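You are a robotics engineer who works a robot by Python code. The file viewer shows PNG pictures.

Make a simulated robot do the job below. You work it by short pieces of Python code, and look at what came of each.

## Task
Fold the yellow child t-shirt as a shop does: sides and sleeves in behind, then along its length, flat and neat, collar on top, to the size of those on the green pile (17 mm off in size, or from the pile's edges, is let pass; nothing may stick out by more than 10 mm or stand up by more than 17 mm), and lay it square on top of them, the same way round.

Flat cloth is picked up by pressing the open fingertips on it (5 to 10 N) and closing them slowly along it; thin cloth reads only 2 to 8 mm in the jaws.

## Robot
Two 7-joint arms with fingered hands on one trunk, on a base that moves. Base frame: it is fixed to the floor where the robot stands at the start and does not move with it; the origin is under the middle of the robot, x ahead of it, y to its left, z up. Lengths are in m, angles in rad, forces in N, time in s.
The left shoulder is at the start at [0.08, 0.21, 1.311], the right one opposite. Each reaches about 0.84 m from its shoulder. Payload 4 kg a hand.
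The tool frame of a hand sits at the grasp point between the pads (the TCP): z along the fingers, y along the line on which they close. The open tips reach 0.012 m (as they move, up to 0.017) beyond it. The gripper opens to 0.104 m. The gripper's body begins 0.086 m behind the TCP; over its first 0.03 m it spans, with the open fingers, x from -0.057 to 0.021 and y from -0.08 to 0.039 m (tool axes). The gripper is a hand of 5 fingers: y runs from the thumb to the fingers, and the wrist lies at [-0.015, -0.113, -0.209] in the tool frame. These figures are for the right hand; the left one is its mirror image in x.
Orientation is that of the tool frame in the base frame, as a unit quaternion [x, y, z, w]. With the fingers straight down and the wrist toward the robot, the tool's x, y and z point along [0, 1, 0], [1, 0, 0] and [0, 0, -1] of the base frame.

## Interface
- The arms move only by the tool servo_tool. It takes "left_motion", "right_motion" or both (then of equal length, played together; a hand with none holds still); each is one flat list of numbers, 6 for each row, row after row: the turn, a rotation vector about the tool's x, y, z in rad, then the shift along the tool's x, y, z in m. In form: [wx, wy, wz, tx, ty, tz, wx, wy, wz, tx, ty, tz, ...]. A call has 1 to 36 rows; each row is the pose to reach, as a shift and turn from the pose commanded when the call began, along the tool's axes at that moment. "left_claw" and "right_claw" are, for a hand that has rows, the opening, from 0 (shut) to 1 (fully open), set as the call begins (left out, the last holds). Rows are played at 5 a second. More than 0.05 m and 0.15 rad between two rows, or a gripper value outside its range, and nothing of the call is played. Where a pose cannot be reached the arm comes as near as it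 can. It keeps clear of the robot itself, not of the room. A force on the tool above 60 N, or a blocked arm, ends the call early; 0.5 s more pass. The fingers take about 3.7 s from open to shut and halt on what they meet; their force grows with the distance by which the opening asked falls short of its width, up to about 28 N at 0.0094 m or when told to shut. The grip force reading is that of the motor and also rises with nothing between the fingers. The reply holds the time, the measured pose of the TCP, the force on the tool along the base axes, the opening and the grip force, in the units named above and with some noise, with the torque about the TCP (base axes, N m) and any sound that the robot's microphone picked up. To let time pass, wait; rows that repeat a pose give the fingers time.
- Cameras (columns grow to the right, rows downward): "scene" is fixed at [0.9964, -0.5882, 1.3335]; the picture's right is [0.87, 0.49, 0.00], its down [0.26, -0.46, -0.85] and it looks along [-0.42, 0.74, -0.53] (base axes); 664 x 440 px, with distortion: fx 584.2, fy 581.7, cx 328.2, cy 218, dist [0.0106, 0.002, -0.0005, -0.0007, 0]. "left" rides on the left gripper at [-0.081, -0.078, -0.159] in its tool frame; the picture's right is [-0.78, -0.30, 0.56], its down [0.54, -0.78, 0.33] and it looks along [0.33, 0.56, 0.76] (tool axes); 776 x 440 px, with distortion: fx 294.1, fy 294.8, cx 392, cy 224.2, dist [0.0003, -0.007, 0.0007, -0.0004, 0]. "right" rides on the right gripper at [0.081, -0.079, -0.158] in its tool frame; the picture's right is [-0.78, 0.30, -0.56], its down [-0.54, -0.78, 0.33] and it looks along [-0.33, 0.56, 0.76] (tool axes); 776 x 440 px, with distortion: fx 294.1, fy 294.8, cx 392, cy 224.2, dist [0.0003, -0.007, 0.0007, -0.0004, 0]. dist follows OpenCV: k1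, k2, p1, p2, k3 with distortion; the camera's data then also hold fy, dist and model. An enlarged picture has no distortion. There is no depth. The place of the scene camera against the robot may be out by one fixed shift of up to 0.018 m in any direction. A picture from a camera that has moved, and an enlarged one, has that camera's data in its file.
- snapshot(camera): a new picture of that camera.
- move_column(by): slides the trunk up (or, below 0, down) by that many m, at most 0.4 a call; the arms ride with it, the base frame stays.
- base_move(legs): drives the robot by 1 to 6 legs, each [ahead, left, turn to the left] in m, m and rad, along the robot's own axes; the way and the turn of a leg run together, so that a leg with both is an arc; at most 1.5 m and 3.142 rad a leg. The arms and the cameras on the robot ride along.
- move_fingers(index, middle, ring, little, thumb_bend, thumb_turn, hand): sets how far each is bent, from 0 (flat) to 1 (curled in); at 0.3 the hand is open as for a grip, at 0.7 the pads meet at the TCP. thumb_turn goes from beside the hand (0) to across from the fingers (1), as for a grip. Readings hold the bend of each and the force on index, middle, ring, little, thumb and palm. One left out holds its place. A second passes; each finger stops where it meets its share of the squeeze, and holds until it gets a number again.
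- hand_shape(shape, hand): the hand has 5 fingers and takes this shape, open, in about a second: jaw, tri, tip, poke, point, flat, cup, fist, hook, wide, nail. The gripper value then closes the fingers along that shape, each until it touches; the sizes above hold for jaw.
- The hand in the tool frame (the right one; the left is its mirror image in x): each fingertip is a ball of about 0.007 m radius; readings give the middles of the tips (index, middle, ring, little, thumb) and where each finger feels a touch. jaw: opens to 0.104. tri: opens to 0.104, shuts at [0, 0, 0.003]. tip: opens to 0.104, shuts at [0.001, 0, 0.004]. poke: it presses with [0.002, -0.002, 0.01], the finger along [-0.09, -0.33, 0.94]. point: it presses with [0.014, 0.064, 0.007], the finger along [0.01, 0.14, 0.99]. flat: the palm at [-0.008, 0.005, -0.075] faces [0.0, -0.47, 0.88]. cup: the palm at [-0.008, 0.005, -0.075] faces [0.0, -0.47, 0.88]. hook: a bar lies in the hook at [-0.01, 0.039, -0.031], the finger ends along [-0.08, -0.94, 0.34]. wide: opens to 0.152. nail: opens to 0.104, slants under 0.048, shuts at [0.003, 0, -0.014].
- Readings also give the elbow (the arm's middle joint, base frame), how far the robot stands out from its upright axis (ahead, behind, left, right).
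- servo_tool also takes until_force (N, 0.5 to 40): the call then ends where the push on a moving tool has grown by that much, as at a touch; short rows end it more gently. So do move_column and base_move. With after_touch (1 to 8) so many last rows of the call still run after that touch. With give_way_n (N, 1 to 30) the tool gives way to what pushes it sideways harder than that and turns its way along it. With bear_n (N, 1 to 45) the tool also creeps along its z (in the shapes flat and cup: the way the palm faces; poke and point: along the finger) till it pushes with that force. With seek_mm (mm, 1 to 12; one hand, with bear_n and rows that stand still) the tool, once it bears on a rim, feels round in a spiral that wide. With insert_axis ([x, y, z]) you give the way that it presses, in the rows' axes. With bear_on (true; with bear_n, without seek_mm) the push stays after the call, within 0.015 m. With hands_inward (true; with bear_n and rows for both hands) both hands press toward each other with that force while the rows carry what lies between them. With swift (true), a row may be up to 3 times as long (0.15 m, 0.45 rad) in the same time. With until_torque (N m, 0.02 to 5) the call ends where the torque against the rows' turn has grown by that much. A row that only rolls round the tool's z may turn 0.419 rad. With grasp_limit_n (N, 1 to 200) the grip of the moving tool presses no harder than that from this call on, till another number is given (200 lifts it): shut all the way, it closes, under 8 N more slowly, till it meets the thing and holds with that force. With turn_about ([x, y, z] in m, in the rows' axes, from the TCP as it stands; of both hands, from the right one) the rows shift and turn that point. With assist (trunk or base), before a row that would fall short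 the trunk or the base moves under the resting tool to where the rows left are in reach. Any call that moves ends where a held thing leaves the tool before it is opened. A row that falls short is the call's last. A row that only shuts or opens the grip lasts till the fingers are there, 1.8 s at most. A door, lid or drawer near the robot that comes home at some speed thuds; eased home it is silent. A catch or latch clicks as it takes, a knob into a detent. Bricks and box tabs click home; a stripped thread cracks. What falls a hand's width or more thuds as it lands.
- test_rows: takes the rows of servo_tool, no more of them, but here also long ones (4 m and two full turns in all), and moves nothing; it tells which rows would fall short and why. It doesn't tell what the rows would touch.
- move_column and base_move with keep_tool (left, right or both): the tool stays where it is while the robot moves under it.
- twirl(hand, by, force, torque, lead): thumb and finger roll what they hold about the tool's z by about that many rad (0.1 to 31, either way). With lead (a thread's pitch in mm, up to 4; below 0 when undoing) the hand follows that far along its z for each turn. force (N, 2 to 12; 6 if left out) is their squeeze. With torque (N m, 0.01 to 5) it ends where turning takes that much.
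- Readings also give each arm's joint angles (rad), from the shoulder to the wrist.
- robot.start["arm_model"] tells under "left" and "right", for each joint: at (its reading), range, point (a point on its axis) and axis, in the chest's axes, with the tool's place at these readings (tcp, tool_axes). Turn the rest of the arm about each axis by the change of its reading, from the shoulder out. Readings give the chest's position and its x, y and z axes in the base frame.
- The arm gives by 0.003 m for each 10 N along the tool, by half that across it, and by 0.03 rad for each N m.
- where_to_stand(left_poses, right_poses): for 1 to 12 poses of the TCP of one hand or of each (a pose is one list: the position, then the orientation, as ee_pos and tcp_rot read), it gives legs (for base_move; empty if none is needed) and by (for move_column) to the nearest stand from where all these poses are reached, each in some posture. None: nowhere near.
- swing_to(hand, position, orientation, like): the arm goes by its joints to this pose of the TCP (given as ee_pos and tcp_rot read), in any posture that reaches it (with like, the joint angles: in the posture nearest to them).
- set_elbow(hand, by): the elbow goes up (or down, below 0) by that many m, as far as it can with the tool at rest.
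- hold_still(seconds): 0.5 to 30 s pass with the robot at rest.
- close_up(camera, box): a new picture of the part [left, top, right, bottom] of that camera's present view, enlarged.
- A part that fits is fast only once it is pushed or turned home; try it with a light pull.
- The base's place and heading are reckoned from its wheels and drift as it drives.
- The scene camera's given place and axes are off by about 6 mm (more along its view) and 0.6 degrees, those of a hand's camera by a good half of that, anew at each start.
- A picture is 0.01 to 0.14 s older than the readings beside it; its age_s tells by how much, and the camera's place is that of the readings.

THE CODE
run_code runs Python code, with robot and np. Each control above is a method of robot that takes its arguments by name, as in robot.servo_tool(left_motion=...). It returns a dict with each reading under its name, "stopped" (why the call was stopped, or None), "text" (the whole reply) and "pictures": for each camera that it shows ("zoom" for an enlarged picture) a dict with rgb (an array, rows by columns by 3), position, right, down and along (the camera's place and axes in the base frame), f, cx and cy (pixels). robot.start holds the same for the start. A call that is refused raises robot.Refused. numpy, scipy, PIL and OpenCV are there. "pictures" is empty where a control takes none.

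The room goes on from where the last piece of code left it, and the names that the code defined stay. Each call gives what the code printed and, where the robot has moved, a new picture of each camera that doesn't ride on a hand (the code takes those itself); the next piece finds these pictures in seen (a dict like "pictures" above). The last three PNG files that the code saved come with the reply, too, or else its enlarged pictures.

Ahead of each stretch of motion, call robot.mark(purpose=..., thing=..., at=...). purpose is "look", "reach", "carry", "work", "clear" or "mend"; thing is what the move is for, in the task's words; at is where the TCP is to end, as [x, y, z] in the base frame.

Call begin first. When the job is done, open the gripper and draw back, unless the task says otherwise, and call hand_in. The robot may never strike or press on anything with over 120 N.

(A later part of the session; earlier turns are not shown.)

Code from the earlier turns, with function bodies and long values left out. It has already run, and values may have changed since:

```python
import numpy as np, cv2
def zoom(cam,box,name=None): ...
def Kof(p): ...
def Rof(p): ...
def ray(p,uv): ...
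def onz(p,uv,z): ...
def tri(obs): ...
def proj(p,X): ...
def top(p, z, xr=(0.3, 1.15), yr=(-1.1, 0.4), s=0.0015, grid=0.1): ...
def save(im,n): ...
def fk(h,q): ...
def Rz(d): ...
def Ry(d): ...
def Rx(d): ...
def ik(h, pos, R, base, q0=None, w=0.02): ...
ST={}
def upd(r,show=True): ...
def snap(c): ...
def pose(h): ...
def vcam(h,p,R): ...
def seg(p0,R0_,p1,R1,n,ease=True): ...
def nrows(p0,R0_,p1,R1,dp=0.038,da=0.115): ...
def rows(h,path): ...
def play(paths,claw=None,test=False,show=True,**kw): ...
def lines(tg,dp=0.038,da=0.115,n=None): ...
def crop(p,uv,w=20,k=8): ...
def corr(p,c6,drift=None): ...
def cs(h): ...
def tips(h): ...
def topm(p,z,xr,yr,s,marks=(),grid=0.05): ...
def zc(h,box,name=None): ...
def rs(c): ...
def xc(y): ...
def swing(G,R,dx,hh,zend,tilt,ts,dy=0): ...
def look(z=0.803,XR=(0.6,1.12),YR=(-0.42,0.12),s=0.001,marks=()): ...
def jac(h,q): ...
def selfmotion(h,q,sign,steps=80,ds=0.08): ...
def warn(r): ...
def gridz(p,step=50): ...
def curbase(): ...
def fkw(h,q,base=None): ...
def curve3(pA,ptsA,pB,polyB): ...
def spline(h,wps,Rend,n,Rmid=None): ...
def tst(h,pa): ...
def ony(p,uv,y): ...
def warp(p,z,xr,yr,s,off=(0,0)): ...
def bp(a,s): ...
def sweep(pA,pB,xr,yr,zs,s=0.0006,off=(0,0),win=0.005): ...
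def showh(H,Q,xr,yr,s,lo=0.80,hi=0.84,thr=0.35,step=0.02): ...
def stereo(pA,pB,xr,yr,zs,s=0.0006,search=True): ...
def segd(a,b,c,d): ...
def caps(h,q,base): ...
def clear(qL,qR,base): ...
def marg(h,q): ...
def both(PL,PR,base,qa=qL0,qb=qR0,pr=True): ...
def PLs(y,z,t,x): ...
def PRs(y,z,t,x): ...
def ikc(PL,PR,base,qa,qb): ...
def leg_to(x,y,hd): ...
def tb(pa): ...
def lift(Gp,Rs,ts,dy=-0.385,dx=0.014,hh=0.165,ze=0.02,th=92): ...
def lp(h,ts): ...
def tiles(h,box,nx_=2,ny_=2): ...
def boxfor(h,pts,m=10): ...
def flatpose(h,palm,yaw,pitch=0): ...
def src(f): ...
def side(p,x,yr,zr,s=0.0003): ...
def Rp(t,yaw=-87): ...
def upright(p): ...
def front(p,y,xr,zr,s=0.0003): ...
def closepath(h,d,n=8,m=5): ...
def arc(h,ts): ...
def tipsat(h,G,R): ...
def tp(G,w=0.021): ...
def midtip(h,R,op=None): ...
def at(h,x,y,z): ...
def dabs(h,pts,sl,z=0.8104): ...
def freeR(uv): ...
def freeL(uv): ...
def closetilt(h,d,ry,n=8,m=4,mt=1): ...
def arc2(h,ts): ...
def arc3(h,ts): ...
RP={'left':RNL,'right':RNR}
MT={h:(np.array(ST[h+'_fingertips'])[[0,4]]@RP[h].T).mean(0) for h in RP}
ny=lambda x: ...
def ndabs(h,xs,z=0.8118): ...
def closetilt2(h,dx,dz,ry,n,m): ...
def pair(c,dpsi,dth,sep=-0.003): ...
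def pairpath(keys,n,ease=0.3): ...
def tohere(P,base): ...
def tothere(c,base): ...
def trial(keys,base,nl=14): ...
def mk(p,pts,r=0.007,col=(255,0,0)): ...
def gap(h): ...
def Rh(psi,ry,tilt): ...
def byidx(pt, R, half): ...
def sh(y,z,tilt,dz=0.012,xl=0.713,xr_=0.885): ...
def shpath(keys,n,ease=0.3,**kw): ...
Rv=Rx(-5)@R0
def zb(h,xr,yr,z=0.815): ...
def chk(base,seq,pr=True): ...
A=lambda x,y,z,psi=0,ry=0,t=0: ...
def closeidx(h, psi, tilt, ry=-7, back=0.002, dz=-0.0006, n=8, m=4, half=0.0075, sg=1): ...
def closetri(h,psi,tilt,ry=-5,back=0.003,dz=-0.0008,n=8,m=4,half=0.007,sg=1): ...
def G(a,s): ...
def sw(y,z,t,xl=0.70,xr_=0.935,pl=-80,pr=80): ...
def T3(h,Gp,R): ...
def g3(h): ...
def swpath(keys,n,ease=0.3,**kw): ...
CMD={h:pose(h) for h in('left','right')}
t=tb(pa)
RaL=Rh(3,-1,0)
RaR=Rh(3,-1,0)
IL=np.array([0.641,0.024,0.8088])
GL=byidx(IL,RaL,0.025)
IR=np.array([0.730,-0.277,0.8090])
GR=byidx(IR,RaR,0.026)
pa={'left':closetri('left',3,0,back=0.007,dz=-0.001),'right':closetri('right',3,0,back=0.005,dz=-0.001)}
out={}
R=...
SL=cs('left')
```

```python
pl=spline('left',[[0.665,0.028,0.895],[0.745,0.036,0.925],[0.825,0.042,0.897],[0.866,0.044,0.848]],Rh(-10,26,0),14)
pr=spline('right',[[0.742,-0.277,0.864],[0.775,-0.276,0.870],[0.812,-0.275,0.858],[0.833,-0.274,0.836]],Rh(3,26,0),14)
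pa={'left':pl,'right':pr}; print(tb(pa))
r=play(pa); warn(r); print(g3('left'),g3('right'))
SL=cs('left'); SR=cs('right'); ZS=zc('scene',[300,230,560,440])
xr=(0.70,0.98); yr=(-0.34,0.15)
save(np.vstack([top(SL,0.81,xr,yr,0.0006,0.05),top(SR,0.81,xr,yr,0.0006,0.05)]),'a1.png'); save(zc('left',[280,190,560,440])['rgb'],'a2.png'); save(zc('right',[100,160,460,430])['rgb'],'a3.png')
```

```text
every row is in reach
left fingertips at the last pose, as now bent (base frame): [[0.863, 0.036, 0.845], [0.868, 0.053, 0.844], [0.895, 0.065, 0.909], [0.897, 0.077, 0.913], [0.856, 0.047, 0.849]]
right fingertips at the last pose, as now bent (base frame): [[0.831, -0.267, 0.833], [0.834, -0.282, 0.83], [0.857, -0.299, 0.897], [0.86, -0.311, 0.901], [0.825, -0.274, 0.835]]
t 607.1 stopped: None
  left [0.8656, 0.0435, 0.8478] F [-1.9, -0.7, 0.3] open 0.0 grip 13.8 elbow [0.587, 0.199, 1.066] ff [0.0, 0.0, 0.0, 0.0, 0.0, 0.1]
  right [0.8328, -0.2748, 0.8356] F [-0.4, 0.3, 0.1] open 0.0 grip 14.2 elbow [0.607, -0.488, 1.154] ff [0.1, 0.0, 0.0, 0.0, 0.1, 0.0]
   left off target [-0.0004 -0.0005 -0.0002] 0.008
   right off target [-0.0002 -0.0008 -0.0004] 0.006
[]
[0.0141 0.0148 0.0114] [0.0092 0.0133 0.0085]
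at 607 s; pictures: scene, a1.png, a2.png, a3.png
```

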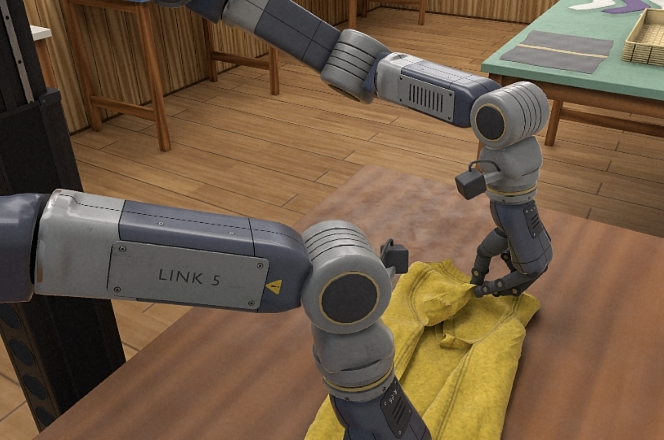

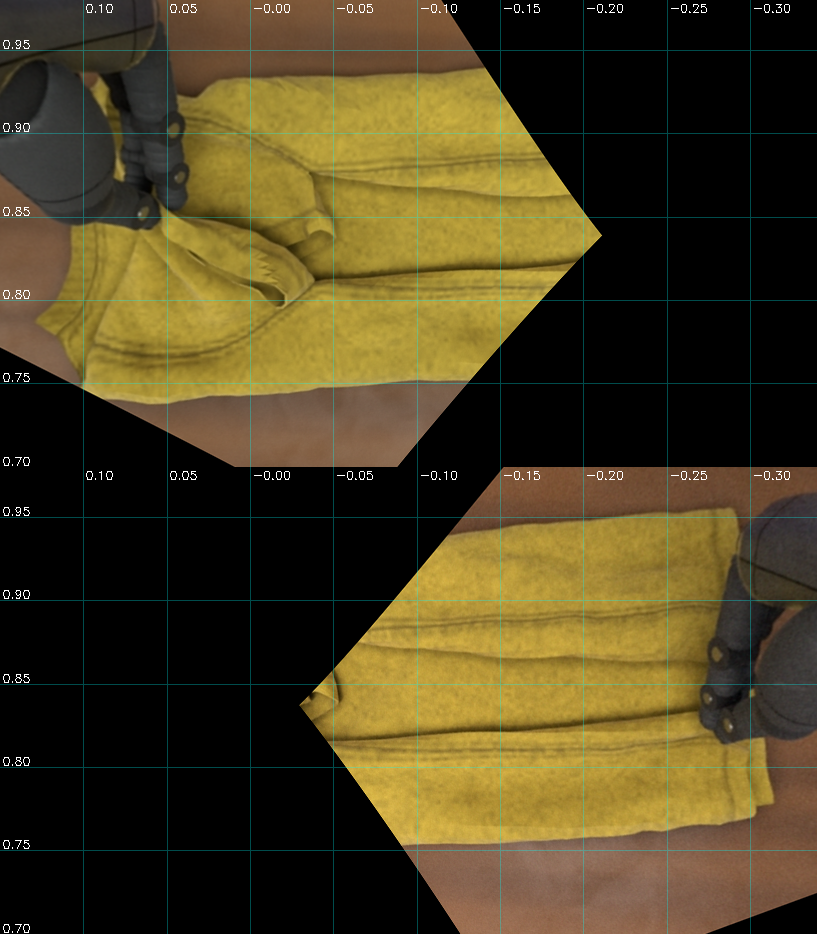

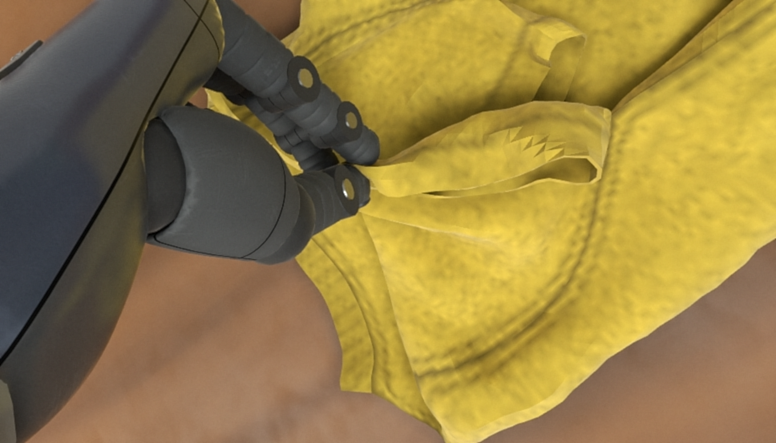

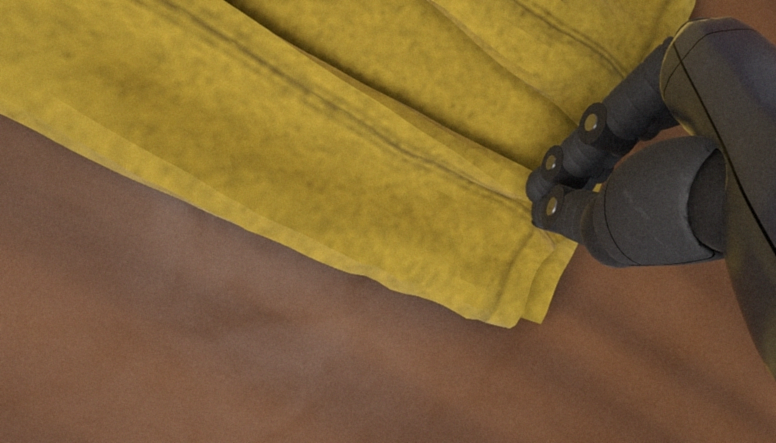

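```python
pl=spline('left',[[0.880,0.046,0.842],[0.889,0.047,0.829]],Rh(-14,32,0),4)
pr=spline('right',[[0.847,-0.276,0.831],[0.857,-0.277,0.821]],Rh(3,32,0),4)
r=play({'left':pl,'right':pr}); warn(r)
SL=cs('left'); SR=cs('right')
save(np.vstack([top(SL,0.81,xr,yr,0.0006,0.05),top(SR,0.81,xr,yr,0.0006,0.05)]),'a1.png'); save(zc('left',[280,190,560,440])['rgb'],'a2.png'); save(zc('scene',[360,240,560,400])['rgb'],'a3.png')
```

```text
t 608.5 stopped: None
  left [0.8897, 0.048, 0.8291] F [-0.8, -0.5, 0.4] open 0.0 grip 14.0 elbow [0.619, 0.151, 1.092] ff [0.0, 0.1, 0.1, 0.0, 0.1, 0.0]
  right [0.8579, -0.2769, 0.8213] F [0.0, 0.3, -0.4] open 0.0 grip 14.0 elbow [0.624, -0.445, 1.14] ff [0.0, 0.0, 0.1, 0.1, 0.0, 0.0]
   left off target [0.0007 0.001  0.0001] 0.005
   right off target [0.0009 0.0001 0.0003] 0.003
[]
at 609 s; pictures: scene, a1.png, a2.png, a3.png
```

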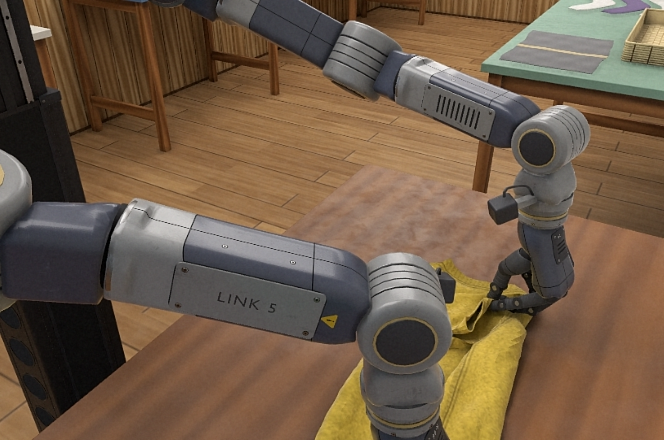

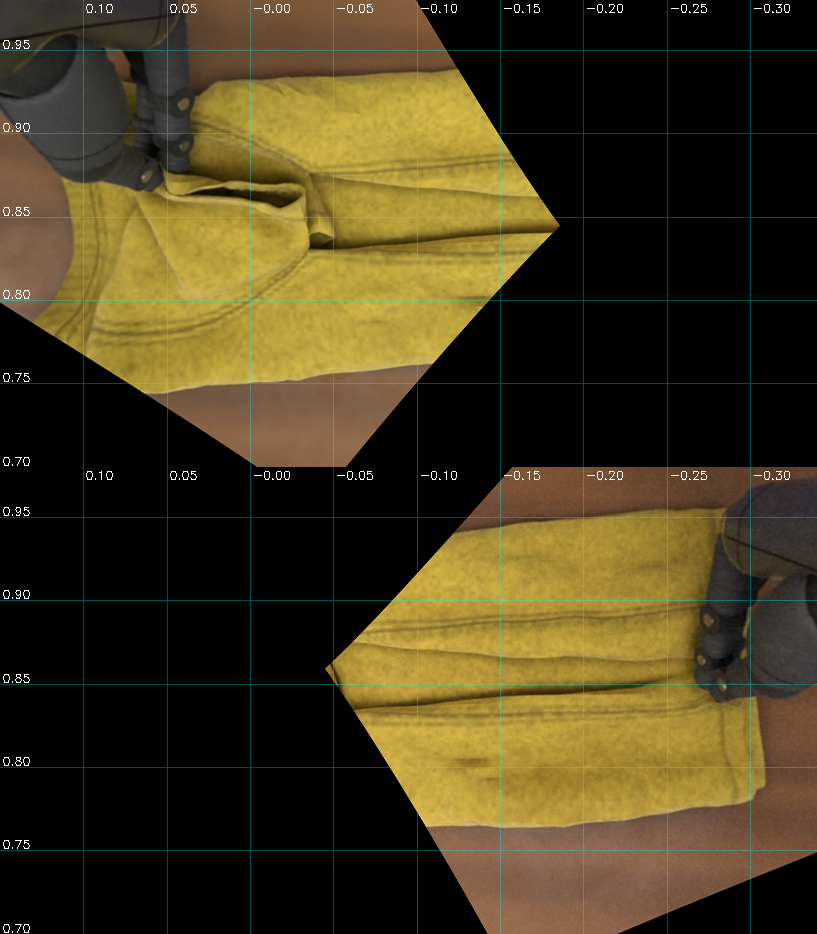

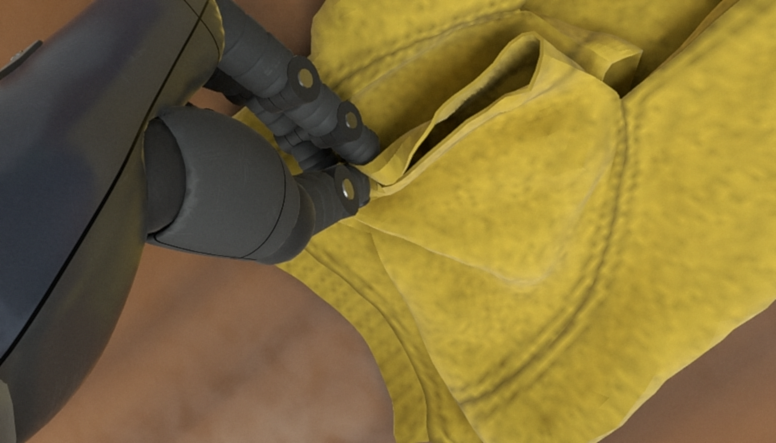

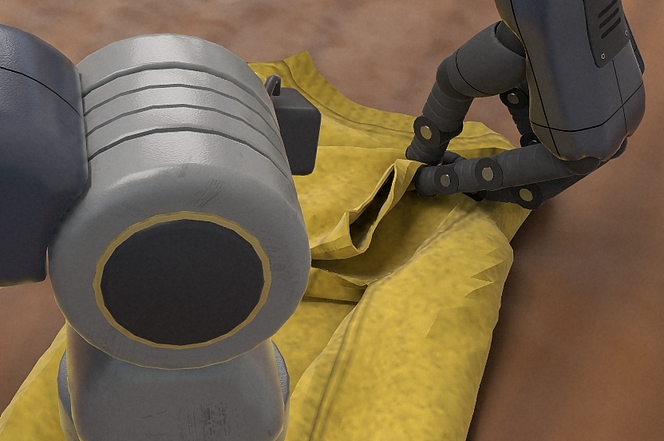

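```python
p,R=CMD['left']; r=play({'left':[(p+np.array([0.004,0,0]),R),(p+np.array([0.008,0,0.0]),R)]},show=False)
robot.mark(purpose='clear',thing='yellow t-shirt near side',at=[0.92,-0.27,0.92])
out={}
for h in ('left','right'):
    p,R=CMD[h]
    out[h]=[(p+np.array([0,0,0.002]),R),(p+np.array([0.003,0,0.005]),R),(p+np.array([0.012,0,0.009]),R),(p+np.array([0.026,0,0.018]),R),(p+np.array([0.034,0,0.038]),R)]
sv=dict(CMD)
for h in out: CMD[h]=out[h][-1]
out['left']+=spline('left',[[0.89,0.10,0.93],[0.76,0.20,0.98]],Rv,8)
out['right']+=spline('right',[[0.91,-0.275,0.90],[0.94,-0.28,0.93]],Rh(3,0,0),8)
CMD.update(sv); print(tb(out))
r=play(out,claw={'left':0.17,'right':0.17}); warn(r)
ZA=zb('left',(0.73,0.95),(-0.15,0.14),0.815)
SR=cs('right')
xr=(0.70,0.98); yr=(-0.34,0.15)
save(np.vstack([top(ZA,0.81,xr,yr,0.0006,0.05),top(SR,0.81,xr,yr,0.0006,0.05)]),'a1.png'); save(ZA['rgb'],'a2.png'); save(zc('scene',[360,240,560,400])['rgb'],'a3.png')
```

```text
left hand would fall short: row 5 (row 5: joint 4 at its end (1 is at the shoulder); short by 0.022 m and 0.0 rad; another posture of the arm reaches the last pose; with assist the robot looks for a place from which the rows are in reach)
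left fingertips at the last pose, as now bent (base frame): [[0.76, 0.191, 0.977], [0.762, 0.209, 0.977], [0.756, 0.231, 1.044], [0.755, 0.243, 1.047], [0.75, 0.2, 0.977]]
right fingertips at the last pose, as now bent (base frame): [[0.938, -0.273, 0.927], [0.943, -0.287, 0.925], [0.936, -0.306, 0.995], [0.936, -0.318, 1.001], [0.932, -0.28, 0.926]]
t 612.0 stopped: None
  left [0.9236, 0.0482, 0.8462] F [-0.9, 0.6, -0.8] open 0.0179 grip 0.1 elbow [0.643, 0.093, 1.135] ff [0.1, 0.1, 0.0, 0.0, 0.0, 0.1]
  right [0.8908, -0.2768, 0.8586] F [0.7, -0.6, -1.1] open 0.0164 grip 0.1 elbow [0.637, -0.419, 1.156] ff [0.0, 0.0, 0.0, 0.1, 0.1, 0.1]
   left off target [ 0.1636 -0.1518 -0.1338] 0.624
   right off target [-0.0492  0.0032 -0.0714] 0.561
['left hand out of reach, approached as far as the arm can: row 5 (row 5: joint 4 at its end (1 is at the shoulder); short by 0.022 m and 0.0 rad)']
at 612 s; pictures: scene, a1.png, a2.png, a3.png
```

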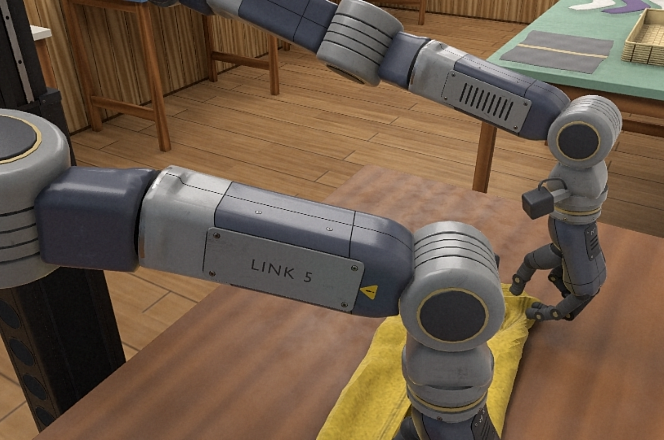

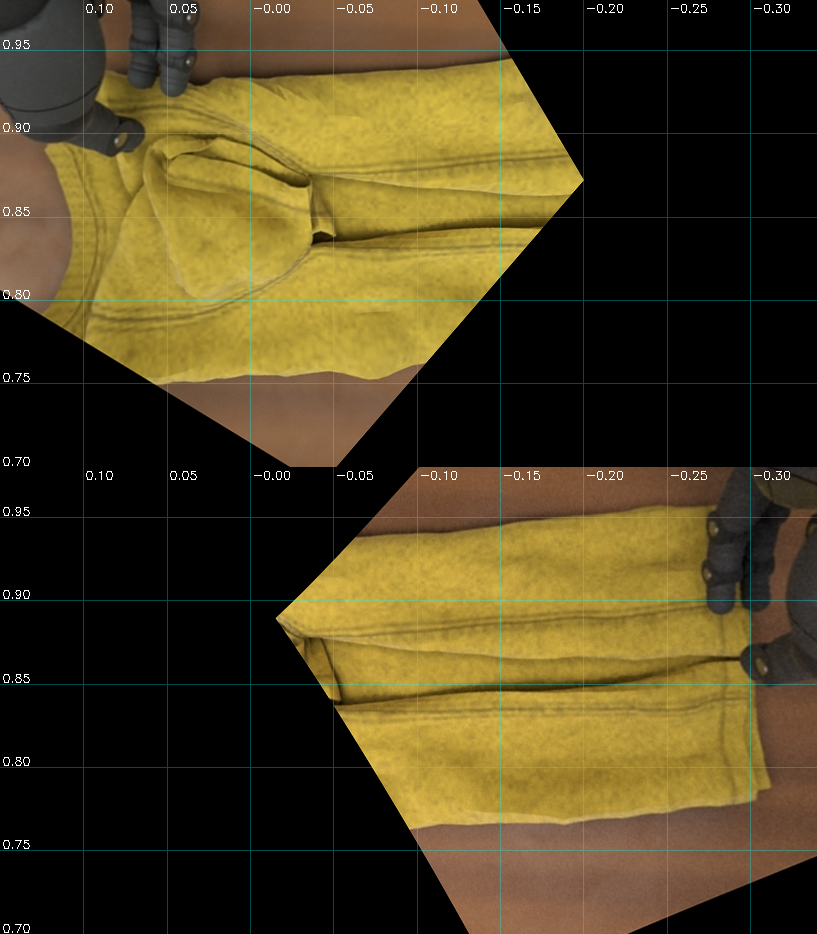

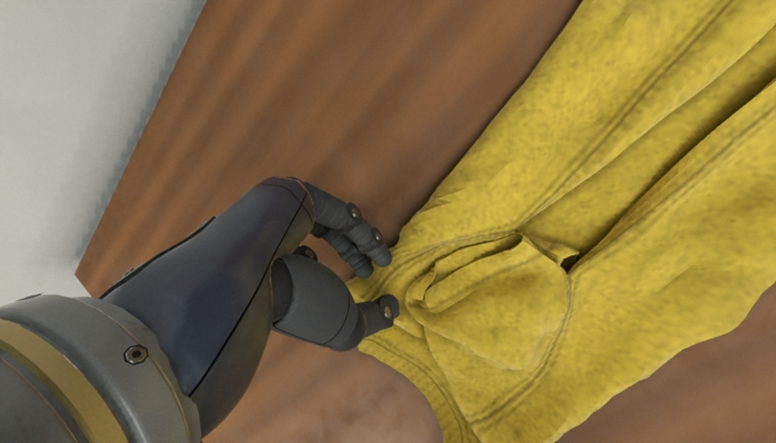

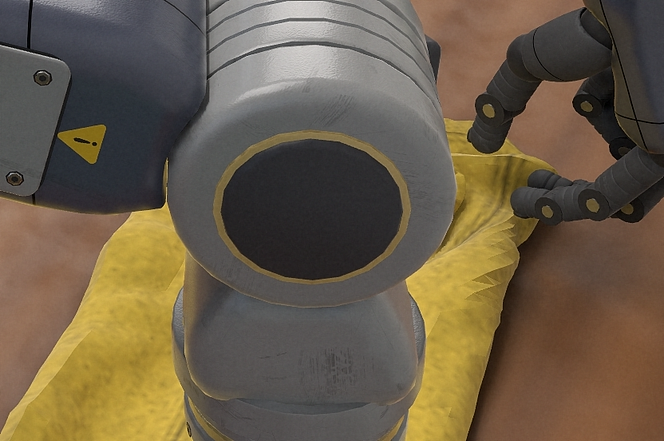

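```python
print(MT,{h:np.round(RP[h],2) for h in RP})
pa={'left':spline('left',[[0.90,0.07,0.89],[0.78,0.19,0.985]],Rv,8),'right':spline('right',[[0.91,-0.275,0.895],[0.94,-0.28,0.93]],Rh(3,0,0),8)}
t=tb(pa); print(t)
if t.startswith('every'):
    r=play(pa,show=False); xr=(0.73,0.96); yr=(-0.14,0.14)
    ZA=zb('left',xr,yr,0.815); SA=cs('left')
    r=play(lines({'left':(np.array([0.72,0.15,0.975]),Rv)},n=3),show=False)
    ZB=zb('left',xr,yr,0.815); SB=cs('left')
    H,Q,C=stereo(ZA,ZB,xr,yr,np.arange(0.798,0.86,0.001),s=0.0005)
    save(np.hstack([showh(H,Q,xr,yr,0.0005,hi=0.85,step=0.02),top(ZB,0.815,xr,yr,0.0005,0.02)]),'a1.png')
    save(top(SB,0.81,(0.70,0.98),(-0.34,0.15),0.0006,0.05),'a2.png')
    save(zc('scene',[320,240,560,440])['rgb'],'a3.png')
```

```text
{'left': array([ 0.0001, -0.0014, -0.0026]), 'right': array([-0.0011,  0.0013, -0.0033])} {'left': array([[-0.05,  1.  ,  0.02],
       [ 0.88,  0.05, -0.47],
       [-0.47, -0.01, -0.88]]), 'right': array([[-0.05,  1.  , -0.05],
       [ 0.93,  0.07,  0.37],
       [ 0.37, -0.03, -0.93]])}
every row is in reach
left fingertips at the last pose, as now bent (base frame): [[0.794, 0.181, 0.983], [0.795, 0.199, 0.981], [0.772, 0.22, 1.04], [0.77, 0.232, 1.045], [0.762, 0.19, 0.983]]
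right fingertips at the last pose, as now bent (base frame): [[0.956, -0.271, 0.927], [0.957, -0.289, 0.926], [0.935, -0.306, 0.985], [0.934, -0.318, 0.992], [0.923, -0.281, 0.927]]
offset 0.0 [0.145 0.18  0.222 0.284 0.438 0.663 0.589 0.353 0.249 0.217 0.205] dv 0.23503720497802827
at 616 s; pictures: scene, a1.png, a2.png, a3.png
```

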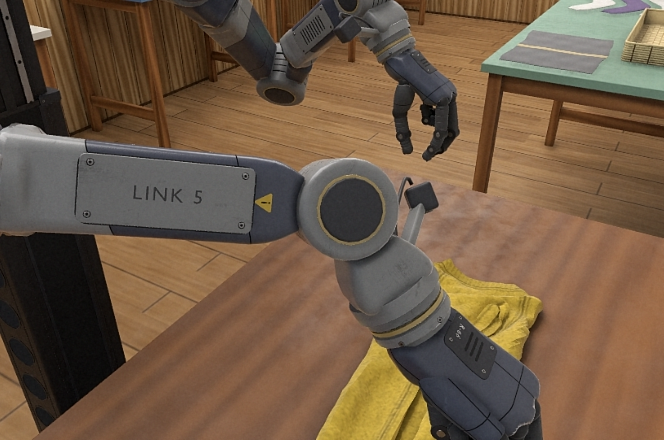

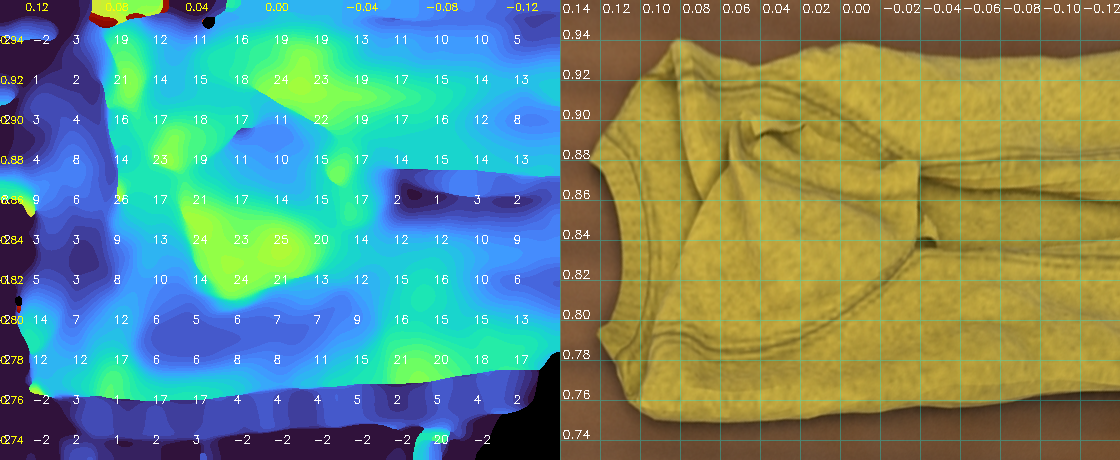

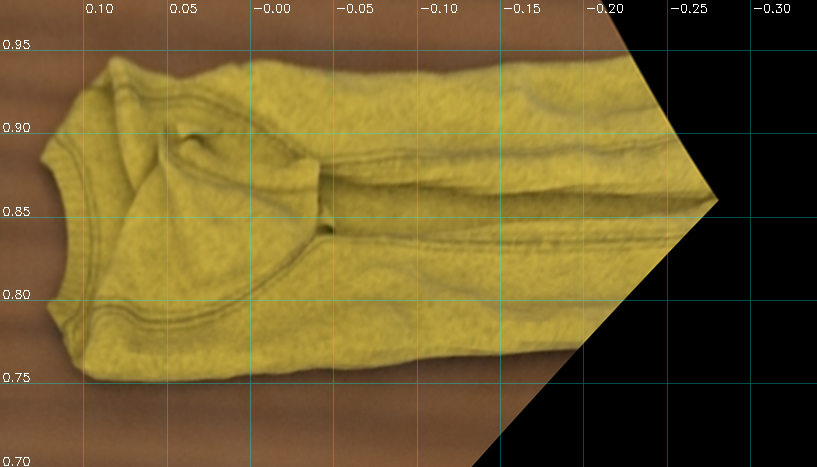

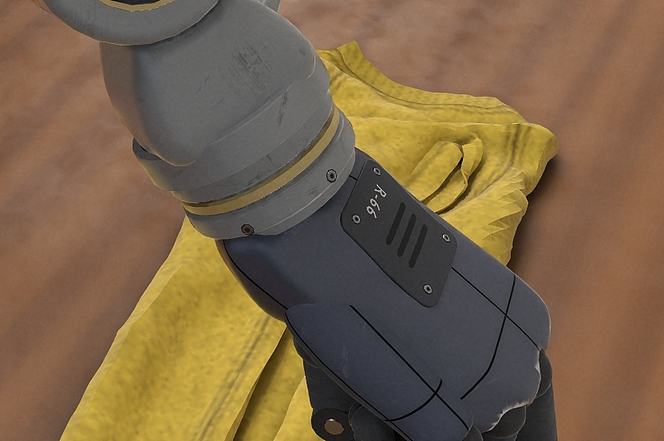

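```python
nearx=lambda y: np.interp(y,[-0.29,-0.25,-0.2,-0.15,-0.1,-0.05,0,0.05,0.09],[0.780,0.774,0.768,0.767,0.764,0.758,0.754,0.750,0.750])
farx=lambda y: np.interp(y,[-0.28,-0.25,-0.2,-0.15,-0.1,-0.05,0,0.05,0.08],[0.956,0.955,0.951,0.946,0.938,0.934,0.934,0.928,0.936])
RD={'left':Rh(-6,0,0),'right':Rh(12,0,0)}
def dab3(h,pts,R=None,zup=0.838,hold=2):
    # pts: (x,y,tip-centre z,sx,sy): sx,sy = where the press starts from, relative
    R=RD[h] if R is None else R; o=R@np.array([0,-0.002,0.004]); out=[]
    for i,(x,y,z,sx,sy) in enumerate(pts):
        f=lambda a,zz:(np.array([x+sx*a,y+sy*a,zz])-o,R)
        out+=[f(1,zup),f(0.8,z+0.012)]+[f(0,z)]*hold+[f(0,z+0.018)]
    return out
L1=[(nearx(y)+0.011,y,0.8100,-0.004,0) for y in (0.082,0.044,0.005,-0.035,-0.075)]
R1=[(farx(y)-0.012,y,0.8100,0.004,0) for y in (-0.118,-0.157,-0.196,-0.234,-0.27)]
L2=[(farx(y)-0.012,y,0.8100,0.005,0) for y in (-0.078,-0.04,-0.003,0.035,0.072)]
R2=[(nearx(y)+0.011,y,0.8100,-0.004,0) for y in (-0.278,-0.238,-0.198,-0.157,-0.116)]
a=dab3('left',L1); b=dab3('right',R1)
pa={'left':spline('left',[[0.745,0.11,0.91],a[0][0]],a[0][1],8)[:-1]+a,'right':spline('right',[[0.935,-0.18,0.90],b[0][0]],b[0][1],8)[:-1]+b}
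print(len(pa['left']),tb(pa))
qa=np.array(ST['left_joint angles']); qb=np.array(ST['right_joint angles'])
print(np.round(chk(curbase(),list(zip(pa['left'],pa['right']))[::4]),3).tolist())
```

```text
32 every row is in reach
left fingertips at the last pose, as now bent (base frame): [[0.789, -0.086, 0.828], [0.791, -0.068, 0.828], [0.77, -0.05, 0.888], [0.769, -0.038, 0.894], [0.757, -0.074, 0.829]]
right fingertips at the last pose, as now bent (base frame): [[0.96, -0.257, 0.829], [0.964, -0.275, 0.828], [0.944, -0.296, 0.887], [0.946, -0.308, 0.894], [0.93, -0.273, 0.829]]
[[0.0, 0.5, 0.288], [0.0, 0.63, 0.173], [0.0, 0.73, 0.126], [0.0, 0.67, 0.131], [0.0, 0.71, 0.127], [0.0, 0.76, 0.127], [0.0, 0.76, 0.125], [0.0, 0.72, 0.124]]
at 616 s; pictures: scene
```

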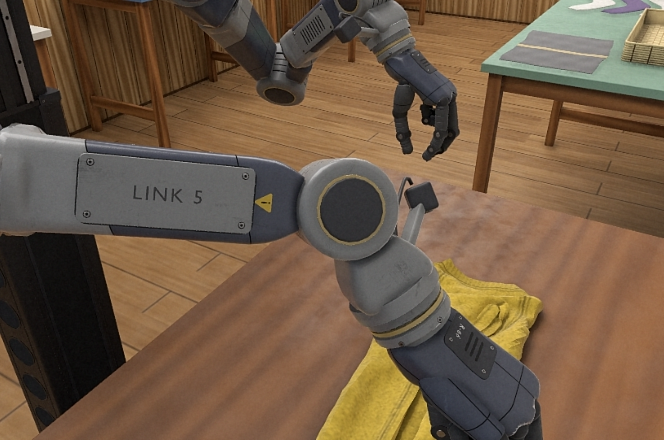

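```python
def dab3(h,pts,R=None,zup=0.842,hold=2):
    R=RD[h] if R is None else R; o=R@np.array([0,-0.002,0.004]); out=[]
    for i,(x,y,z,sx,sy) in enumerate(pts):
        f=lambda a,zz:(np.array([x+sx*a,y+sy*a,zz])-o,R)
        out+=[f(1,max(zup,z+0.03)),f(0.8,z+0.012)]+[f(0,z)]*hold+[f(0,z+0.024)]
    return out
a=dab3('left',L1); b=dab3('right',R1)
pa={'left':spline('left',[[0.745,0.11,0.91],a[0][0]],a[0][1],8)[:-1]+a,'right':spline('right',[[0.935,-0.18,0.90],b[0][0]],b[0][1],8)[:-1]+b}
robot.mark(purpose='work',thing='yellow t-shirt side folds',at=[float(v) for v in b[-1][0]])
r=play(pa,claw={'left':0.0,'right':0.0},grasp_limit_n=6); warn(r)
print(np.round(tips('left')[[0,1,4]],4),np.round(tips('right')[[0,1,4]],4))
SL=cs('left'); SR=cs('right'); ZS=zc('scene',[300,240,560,440])
xr=(0.70,0.98); yr=(-0.34,0.15)
save(np.vstack([top(SL,0.81,xr,yr,0.0006,0.05),top(SR,0.81,xr,yr,0.0006,0.05)]),'a1.png'); save(ZS['rgb'],'a2.png')
```

```text
t 623.7 stopped: None
  left [0.7743, -0.0753, 0.838] F [-1.3, -0.3, 0.3] open 0.0 grip 3.2 elbow [0.49, 0.184, 0.964] ff [0.1, 0.0, 0.1, 0.0, 0.1, 0.0]
  right [0.9464, -0.27, 0.8378] F [0.5, 1.0, -0.4] open 0.0 grip 3.1 elbow [0.608, -0.482, 1.143] ff [0.0, 0.1, 0.1, 0.0, 0.0, 0.1]
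   left off target [ 0.0003 -0.0001 -0.    ] 0.004
   right off target [ 0.0008 -0.0004 -0.0002] 0.005
[]
[[ 0.7744 -0.0833  0.8349]
 [ 0.7778 -0.0668  0.8344]
 [ 0.7684 -0.0735  0.8352]] [[ 0.9479 -0.2606  0.8338]
 [ 0.9528 -0.2779  0.8337]
 [ 0.9426 -0.2718  0.8343]]
at 626 s; pictures: scene, a1.png, a2.png
```

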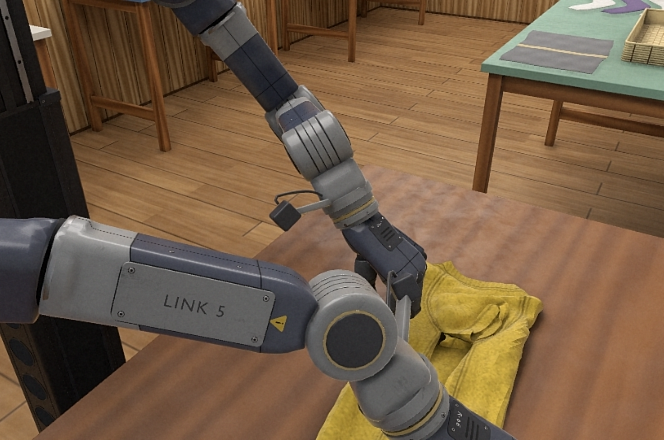

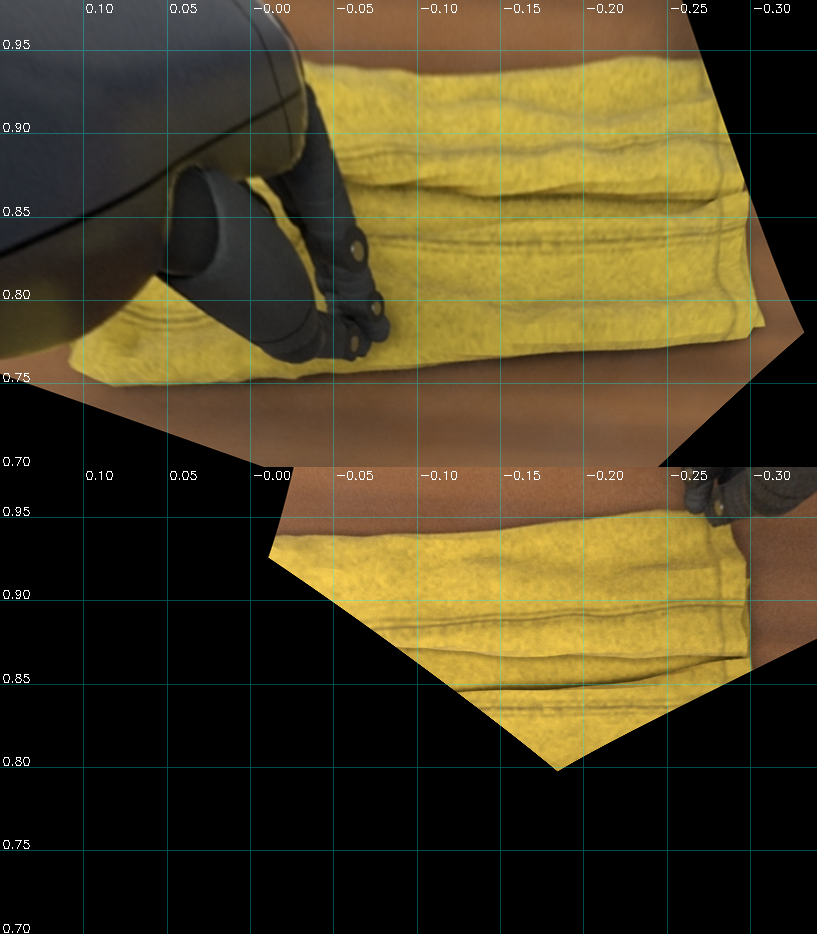

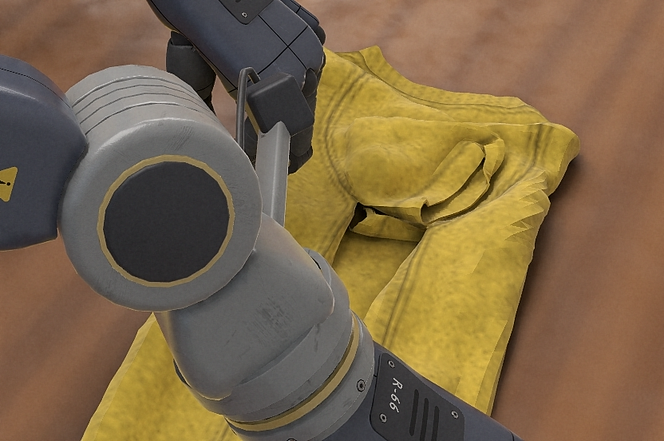

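```python
L2=[(farx(y)-0.013,y,0.8100,0.005,0) for y in (-0.078,-0.04,-0.003,0.035,0.072)]
a=dab3('left',L2); b=dab3('right',R2)
pa={'left':spline('left',[[0.85,-0.07,0.862],a[0][0]],a[0][1],6)[:-1]+a,'right':spline('right',[[0.87,-0.285,0.862],b[0][0]],b[0][1],6)[:-1]+b}
qa=np.array(ST['left_joint angles']); qb=np.array(ST['right_joint angles'])
c=np.round(chk(curbase(),list(zip(pa['left'],pa['right']))[:7]),3); print(c.tolist()); t=tb(pa); print(t)
if c[:,2].min()>0.01 and t.startswith('every'):
    r=play(pa); warn(r)
    SL=cs('left'); SR=cs('right'); ZS=zc('scene',[300,240,560,440])
    save(np.vstack([top(SL,0.81,xr,yr,0.0006,0.05),top(SR,0.81,xr,yr,0.0006,0.05)]),'a1.png'); save(ZS['rgb'],'a2.png')
```

```text
[[0.0, 0.67, 0.091], [0.0, 0.72, 0.054], [0.0, 0.77, 0.033], [0.0, 0.83, 0.044], [0.0, 0.78, 0.079], [0.0, 0.72, 0.109], [0.0, 0.77, 0.108]]
every row is in reach
left fingertips at the last pose, as now bent (base frame): [[0.922, 0.063, 0.835], [0.926, 0.08, 0.834], [0.92, 0.097, 0.899], [0.919, 0.108, 0.904], [0.917, 0.073, 0.836]]
right fingertips at the last pose, as now bent (base frame): [[0.779, -0.106, 0.834], [0.785, -0.123, 0.834], [0.777, -0.141, 0.898], [0.777, -0.152, 0.904], [0.774, -0.116, 0.835]]
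t 632.2 stopped: None
  left [0.9227, 0.0721, 0.8377] F [-0.8, 0.7, 0.4] open 0.0 grip 5.8 elbow [0.534, 0.217, 1.014] ff [0.0, 0.0, 0.0, 0.1, 0.1, 0.0]
  right [0.7774, -0.1151, 0.8382] F [0.9, -0.8, -0.7] open 0.0 grip 6.2 elbow [0.613, -0.444, 1.104] ff [0.1, 0.1, 0.0, 0.0, 0.0, 0.0]
   left off target [-0.0002  0.0003 -0.0003] 0.004
   right off target [-0.0005  0.0005  0.0002] 0.008
[]
at 633 s; pictures: scene, a1.png, a2.png
```

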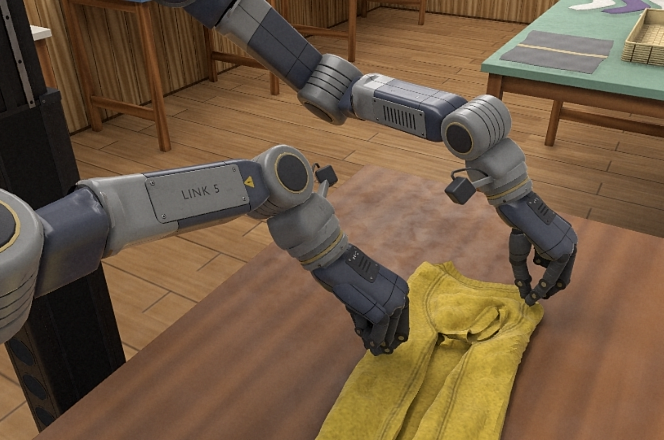

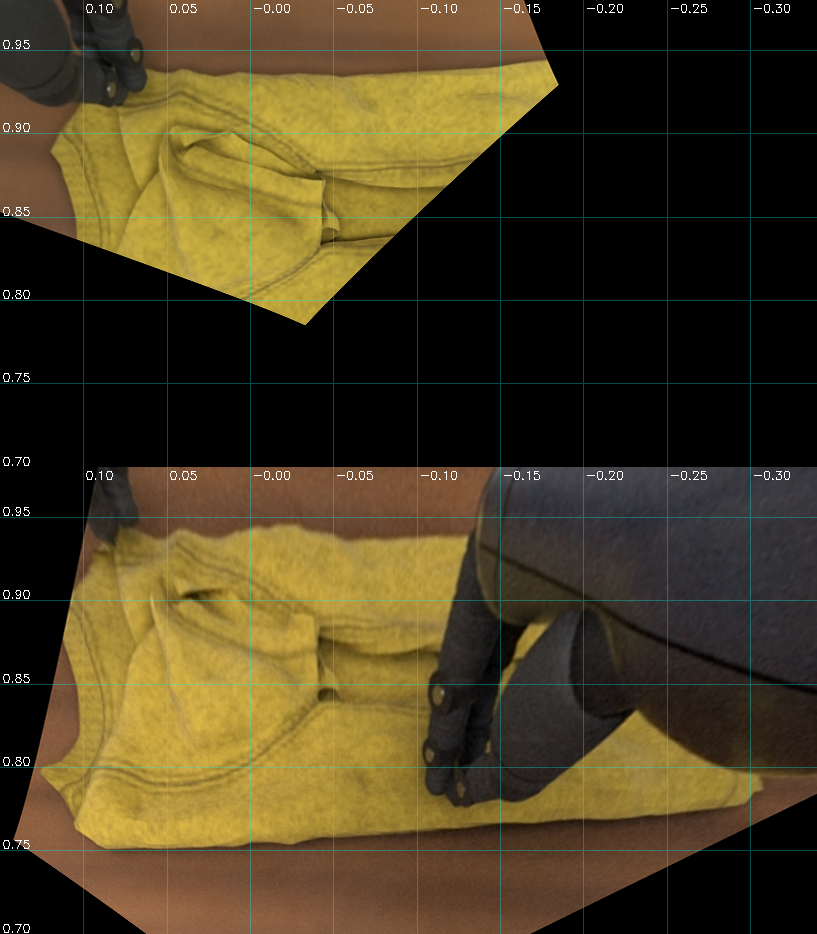

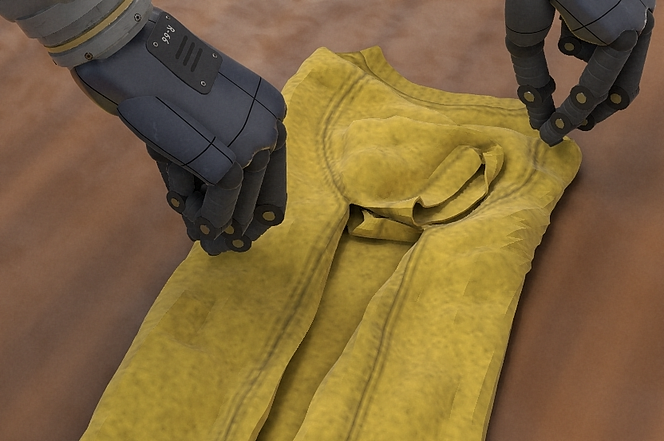

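```python
L3=[(0.885,0.042,0.8108,0,0),(0.868,0.072,0.8104,0,0),(0.825,0.025,0.8108,0,0),(0.845,-0.005,0.8108,0,0),(0.872,-0.028,0.8108,0,0)]
R3=[(0.905,y,0.8098,0,0) for y in (-0.275,-0.235,-0.195)]
a=dab3('left',L3)[:-1]; b=dab3('right',R3)
bb=spline('right',[[0.80,-0.17,0.862],[0.87,-0.26,0.862],b[0][0]],b[0][1],10)[:-1]+b
bb=bb[:-1]+[bb[-2]]*(len(a)-len(bb)+1) if len(bb)-1<=len(a) else bb
print(len(a),len(bb))
pa={'left':a+[a[-1]],'right':bb+[bb[-1]]}
qa=np.array(ST['left_joint angles']); qb=np.array(ST['right_joint angles'])
c=np.round(chk(curbase(),list(zip(pa['left'],pa['right']))[::2]),3); print(c[:,2]); t=tb(pa); print(t)
```

```text
24 24
[ 0.066  0.077  0.093  0.144  0.162  0.133  0.132  0.096  0.061  0.063
 -0.003 -0.007 -0.007]
every row is in reach
left fingertips at the last pose, as now bent (base frame): [[0.876, -0.038, 0.811], [0.879, -0.02, 0.811], [0.87, -0.003, 0.873], [0.87, 0.008, 0.88], [0.869, -0.028, 0.812]]
right fingertips at the last pose, as now bent (base frame): [[0.909, -0.185, 0.809], [0.914, -0.202, 0.809], [0.907, -0.22, 0.874], [0.909, -0.232, 0.88], [0.905, -0.195, 0.811]]
at 633 s; pictures: scene
```

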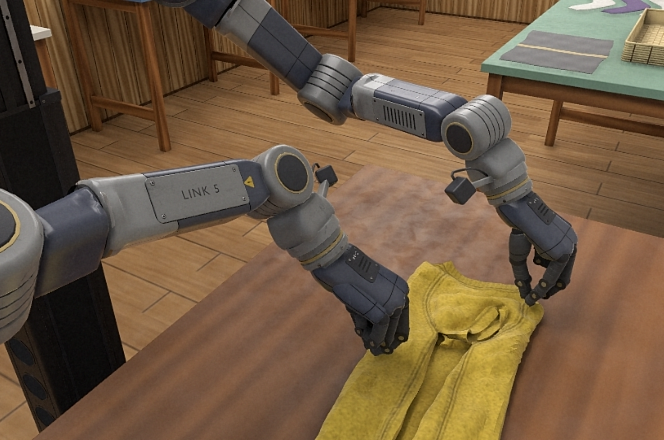

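```python
R3=[(0.908,y,0.8098,0,0) for y in (-0.16,-0.20,-0.238,-0.275)]
b=dab3('right',R3)[:-1]
bb=spline('right',[[0.83,-0.15,0.858],b[0][0]],b[0][1],6)[:-1]+b
pa={'left':a+[a[-1]],'right':bb+[bb[-1]]}
c=np.round(chk(curbase(),list(zip(pa['left'],pa['right']))),3); print(c[:,2]); t=tb(pa); print(t)
if c[:,2].min()>0.015 and t.startswith('every'):
    robot.mark(purpose='work',thing='yellow t-shirt sleeves and flap',at=[float(v) for v in b[-1][0]])
    r=play(pa); warn(r); print(ST['left_mean force'],ST['right_mean force'])
    print(np.round(tips('left')[[0,1,4]],4),np.round(tips('right')[[0,1,4]],4))
```

```text
[0.056 0.046 0.041 0.034 0.019 0.054 0.054 0.054 0.054 0.054 0.069 0.069
 0.069 0.069 0.069 0.064 0.064 0.064 0.064 0.064 0.067 0.067 0.067 0.067
 0.067]
every row is in reach
left fingertips at the last pose, as now bent (base frame): [[0.876, -0.038, 0.811], [0.879, -0.02, 0.811], [0.87, -0.003, 0.873], [0.87, 0.008, 0.88], [0.869, -0.028, 0.812]]
right fingertips at the last pose, as now bent (base frame): [[0.912, -0.265, 0.809], [0.918, -0.282, 0.809], [0.911, -0.3, 0.874], [0.912, -0.312, 0.88], [0.908, -0.275, 0.811]]
Traceback (most recent call last):
  File "code288", line 8, in <module>
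    r=play(pa); warn(r); print(ST['left_mean force'],ST['right_mean force'])
  File "code10", line 22, in play
    r=upd(robot.servo_tool(**a,**kw),show)
          ~~~~~~~~~~~~~~~~^^^^^^^^^^
Refused: row 11 steps farther than a row can; nothing moved
at 633 s; pictures: scene
```

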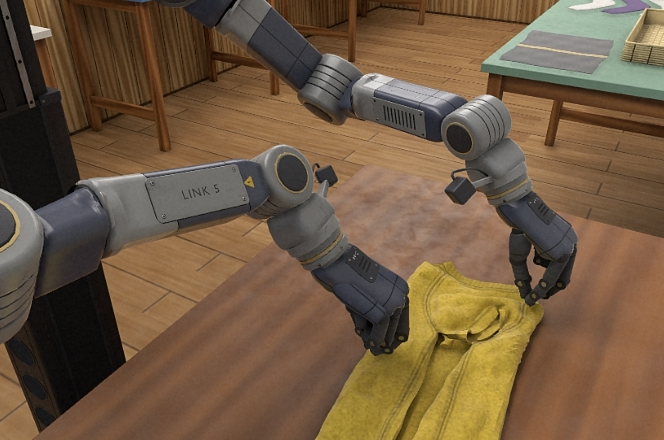

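```python
L3=[(0.885,0.048,0.8108,0,0),(0.85,0.052,0.8108,0,0),(0.823,0.022,0.8108,0,0),(0.845,-0.007,0.8108,0,0),(0.874,-0.028,0.8108,0,0)]
a=dab3('left',L3)[:-1]
pa={'left':a+[a[-1]],'right':bb+[bb[-1]]}
c=np.round(chk(curbase(),list(zip(pa['left'],pa['right']))),3); print(c[:,2].min())
if c[:,2].min()>0.015:
    r=play(pa); warn(r); print(ST['left_mean force'],ST['right_mean force'])
    print(np.round(tips('left')[[0,1,4]],4),np.round(tips('right')[[0,1,4]],4))
```

```text
0.025
t 638.4 stopped: None
  left [0.8759, -0.0286, 0.8167] F [-0.7, 0.7, 5.4] open 0.0 grip 5.9 elbow [0.528, 0.186, 0.991] ff [0.0, 0.0, 0.0, 0.1, 0.1, 0.0]
  right [0.9109, -0.2738, 0.8145] F [0.6, 1.5, 4.3] open 0.0 grip 5.9 elbow [0.585, -0.503, 1.114] ff [0.0, 0.1, 0.0, 0.0, 0.0, 0.0]
   left off target [-0.0001 -0.0004  0.0019] 0.007
   right off target [0.0009 0.0008 0.0007] 0.008
[]
[-0.81, 0.42, 5.15] [0.99, 1.25, 3.6]
[[ 0.8758 -0.0382  0.8127]
 [ 0.879  -0.0188  0.8132]
 [ 0.8733 -0.028   0.8136]] [[ 0.9116 -0.264   0.8104]
 [ 0.9182 -0.2813  0.8105]
 [ 0.9095 -0.2755  0.8125]]
at 638 s; pictures: scene
```

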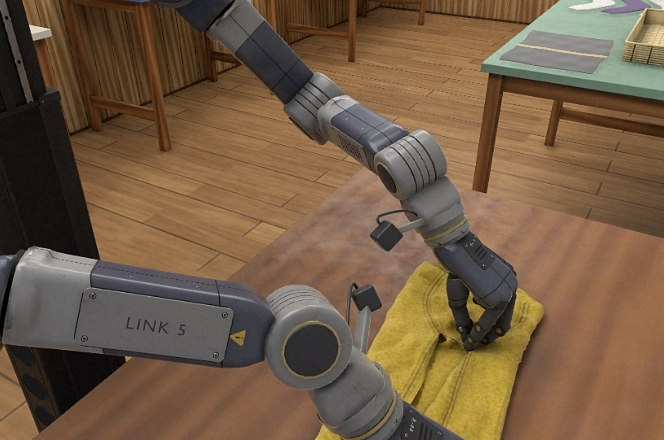

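```python
qa=np.array(ST['left_joint angles']); qb=np.array(ST['right_joint angles'])
def hp(y,z,t,xl,xr_,ps=3): return (np.array([xl,y,z]),Rz(ps)@Rx(t)@Rh(-3,-6,0)),(np.array([xr_,y,z]),Rz(ps)@Rx(t)@Rh(3,6,0))
seq=[hp(-0.278,0.815,0,0.795,0.94),hp(-0.278,0.815,30,0.795,0.94),hp(-0.09,0.99,-10,0.78,0.925),hp(0.08,0.83,-45,0.77,0.915),hp(0.08,0.815,0,0.765,0.92)]
res=[]
for base in [(bx,by,bh,bz) for bx in (0.40,0.44,0.48) for by in (-0.22,-0.16,-0.10) for bh in (10,20,30) for bz in (1.16,1.24)]:
    o=np.array(chk(base,seq)); res.append((''.join('.' if e<0.002 and c>0.012 and m>0.04 else 'x' for e,m,c in o),round(o[:,0].max(),3),round(o[:,1].min(),2),round(o[:,2].min(),3),np.round(base,2)))
res.sort(key=lambda r:(r[0].count('x'),r[1],-r[3]))
for r_ in res[:12]: print(r_)
```

```text
('.....', np.float64(0.0), np.float64(0.12), np.float64(0.048), array([ 0.44, -0.16, 30.  ,  1.16]))
('.....', np.float64(0.0), np.float64(0.17), np.float64(0.047), array([ 0.44, -0.1 , 20.  ,  1.16]))
('.....', np.float64(0.0), np.float64(0.07), np.float64(0.042), array([ 0.48, -0.1 , 10.  ,  1.16]))
('.....', np.float64(0.0), np.float64(0.13), np.float64(0.04), array([ 0.48, -0.1 , 20.  ,  1.16]))
('.....', np.float64(0.0), np.float64(0.21), np.float64(0.036), array([ 0.4 , -0.1 , 20.  ,  1.16]))
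('.....', np.float64(0.0), np.float64(0.07), np.float64(0.031), array([ 0.48, -0.1 , 20.  ,  1.24]))
('.....', np.float64(0.0), np.float64(0.18), np.float64(0.013), array([ 0.44, -0.1 , 20.  ,  1.24]))
('.....', np.float64(0.001), np.float64(0.14), np.float64(0.051), array([ 0.4 , -0.16, 30.  ,  1.16]))
('.....', np.float64(0.001), np.float64(0.05), np.float64(0.032), array([ 0.48, -0.16, 30.  ,  1.24]))
('..x..', np.float64(0.0), np.float64(0.04), np.float64(0.042), array([ 0.48, -0.16, 30.  ,  1.16]))
('.x...', np.float64(0.0), np.float64(0.01), np.float64(0.038), array([ 0.44, -0.1 , 30.  ,  1.16]))
('.x...', np.float64(0.0), np.float64(0.01), np.float64(0.032), array([ 0.48, -0.1 , 30.  ,  1.24]))
at 638 s; pictures: none, as the robot has not moved
```

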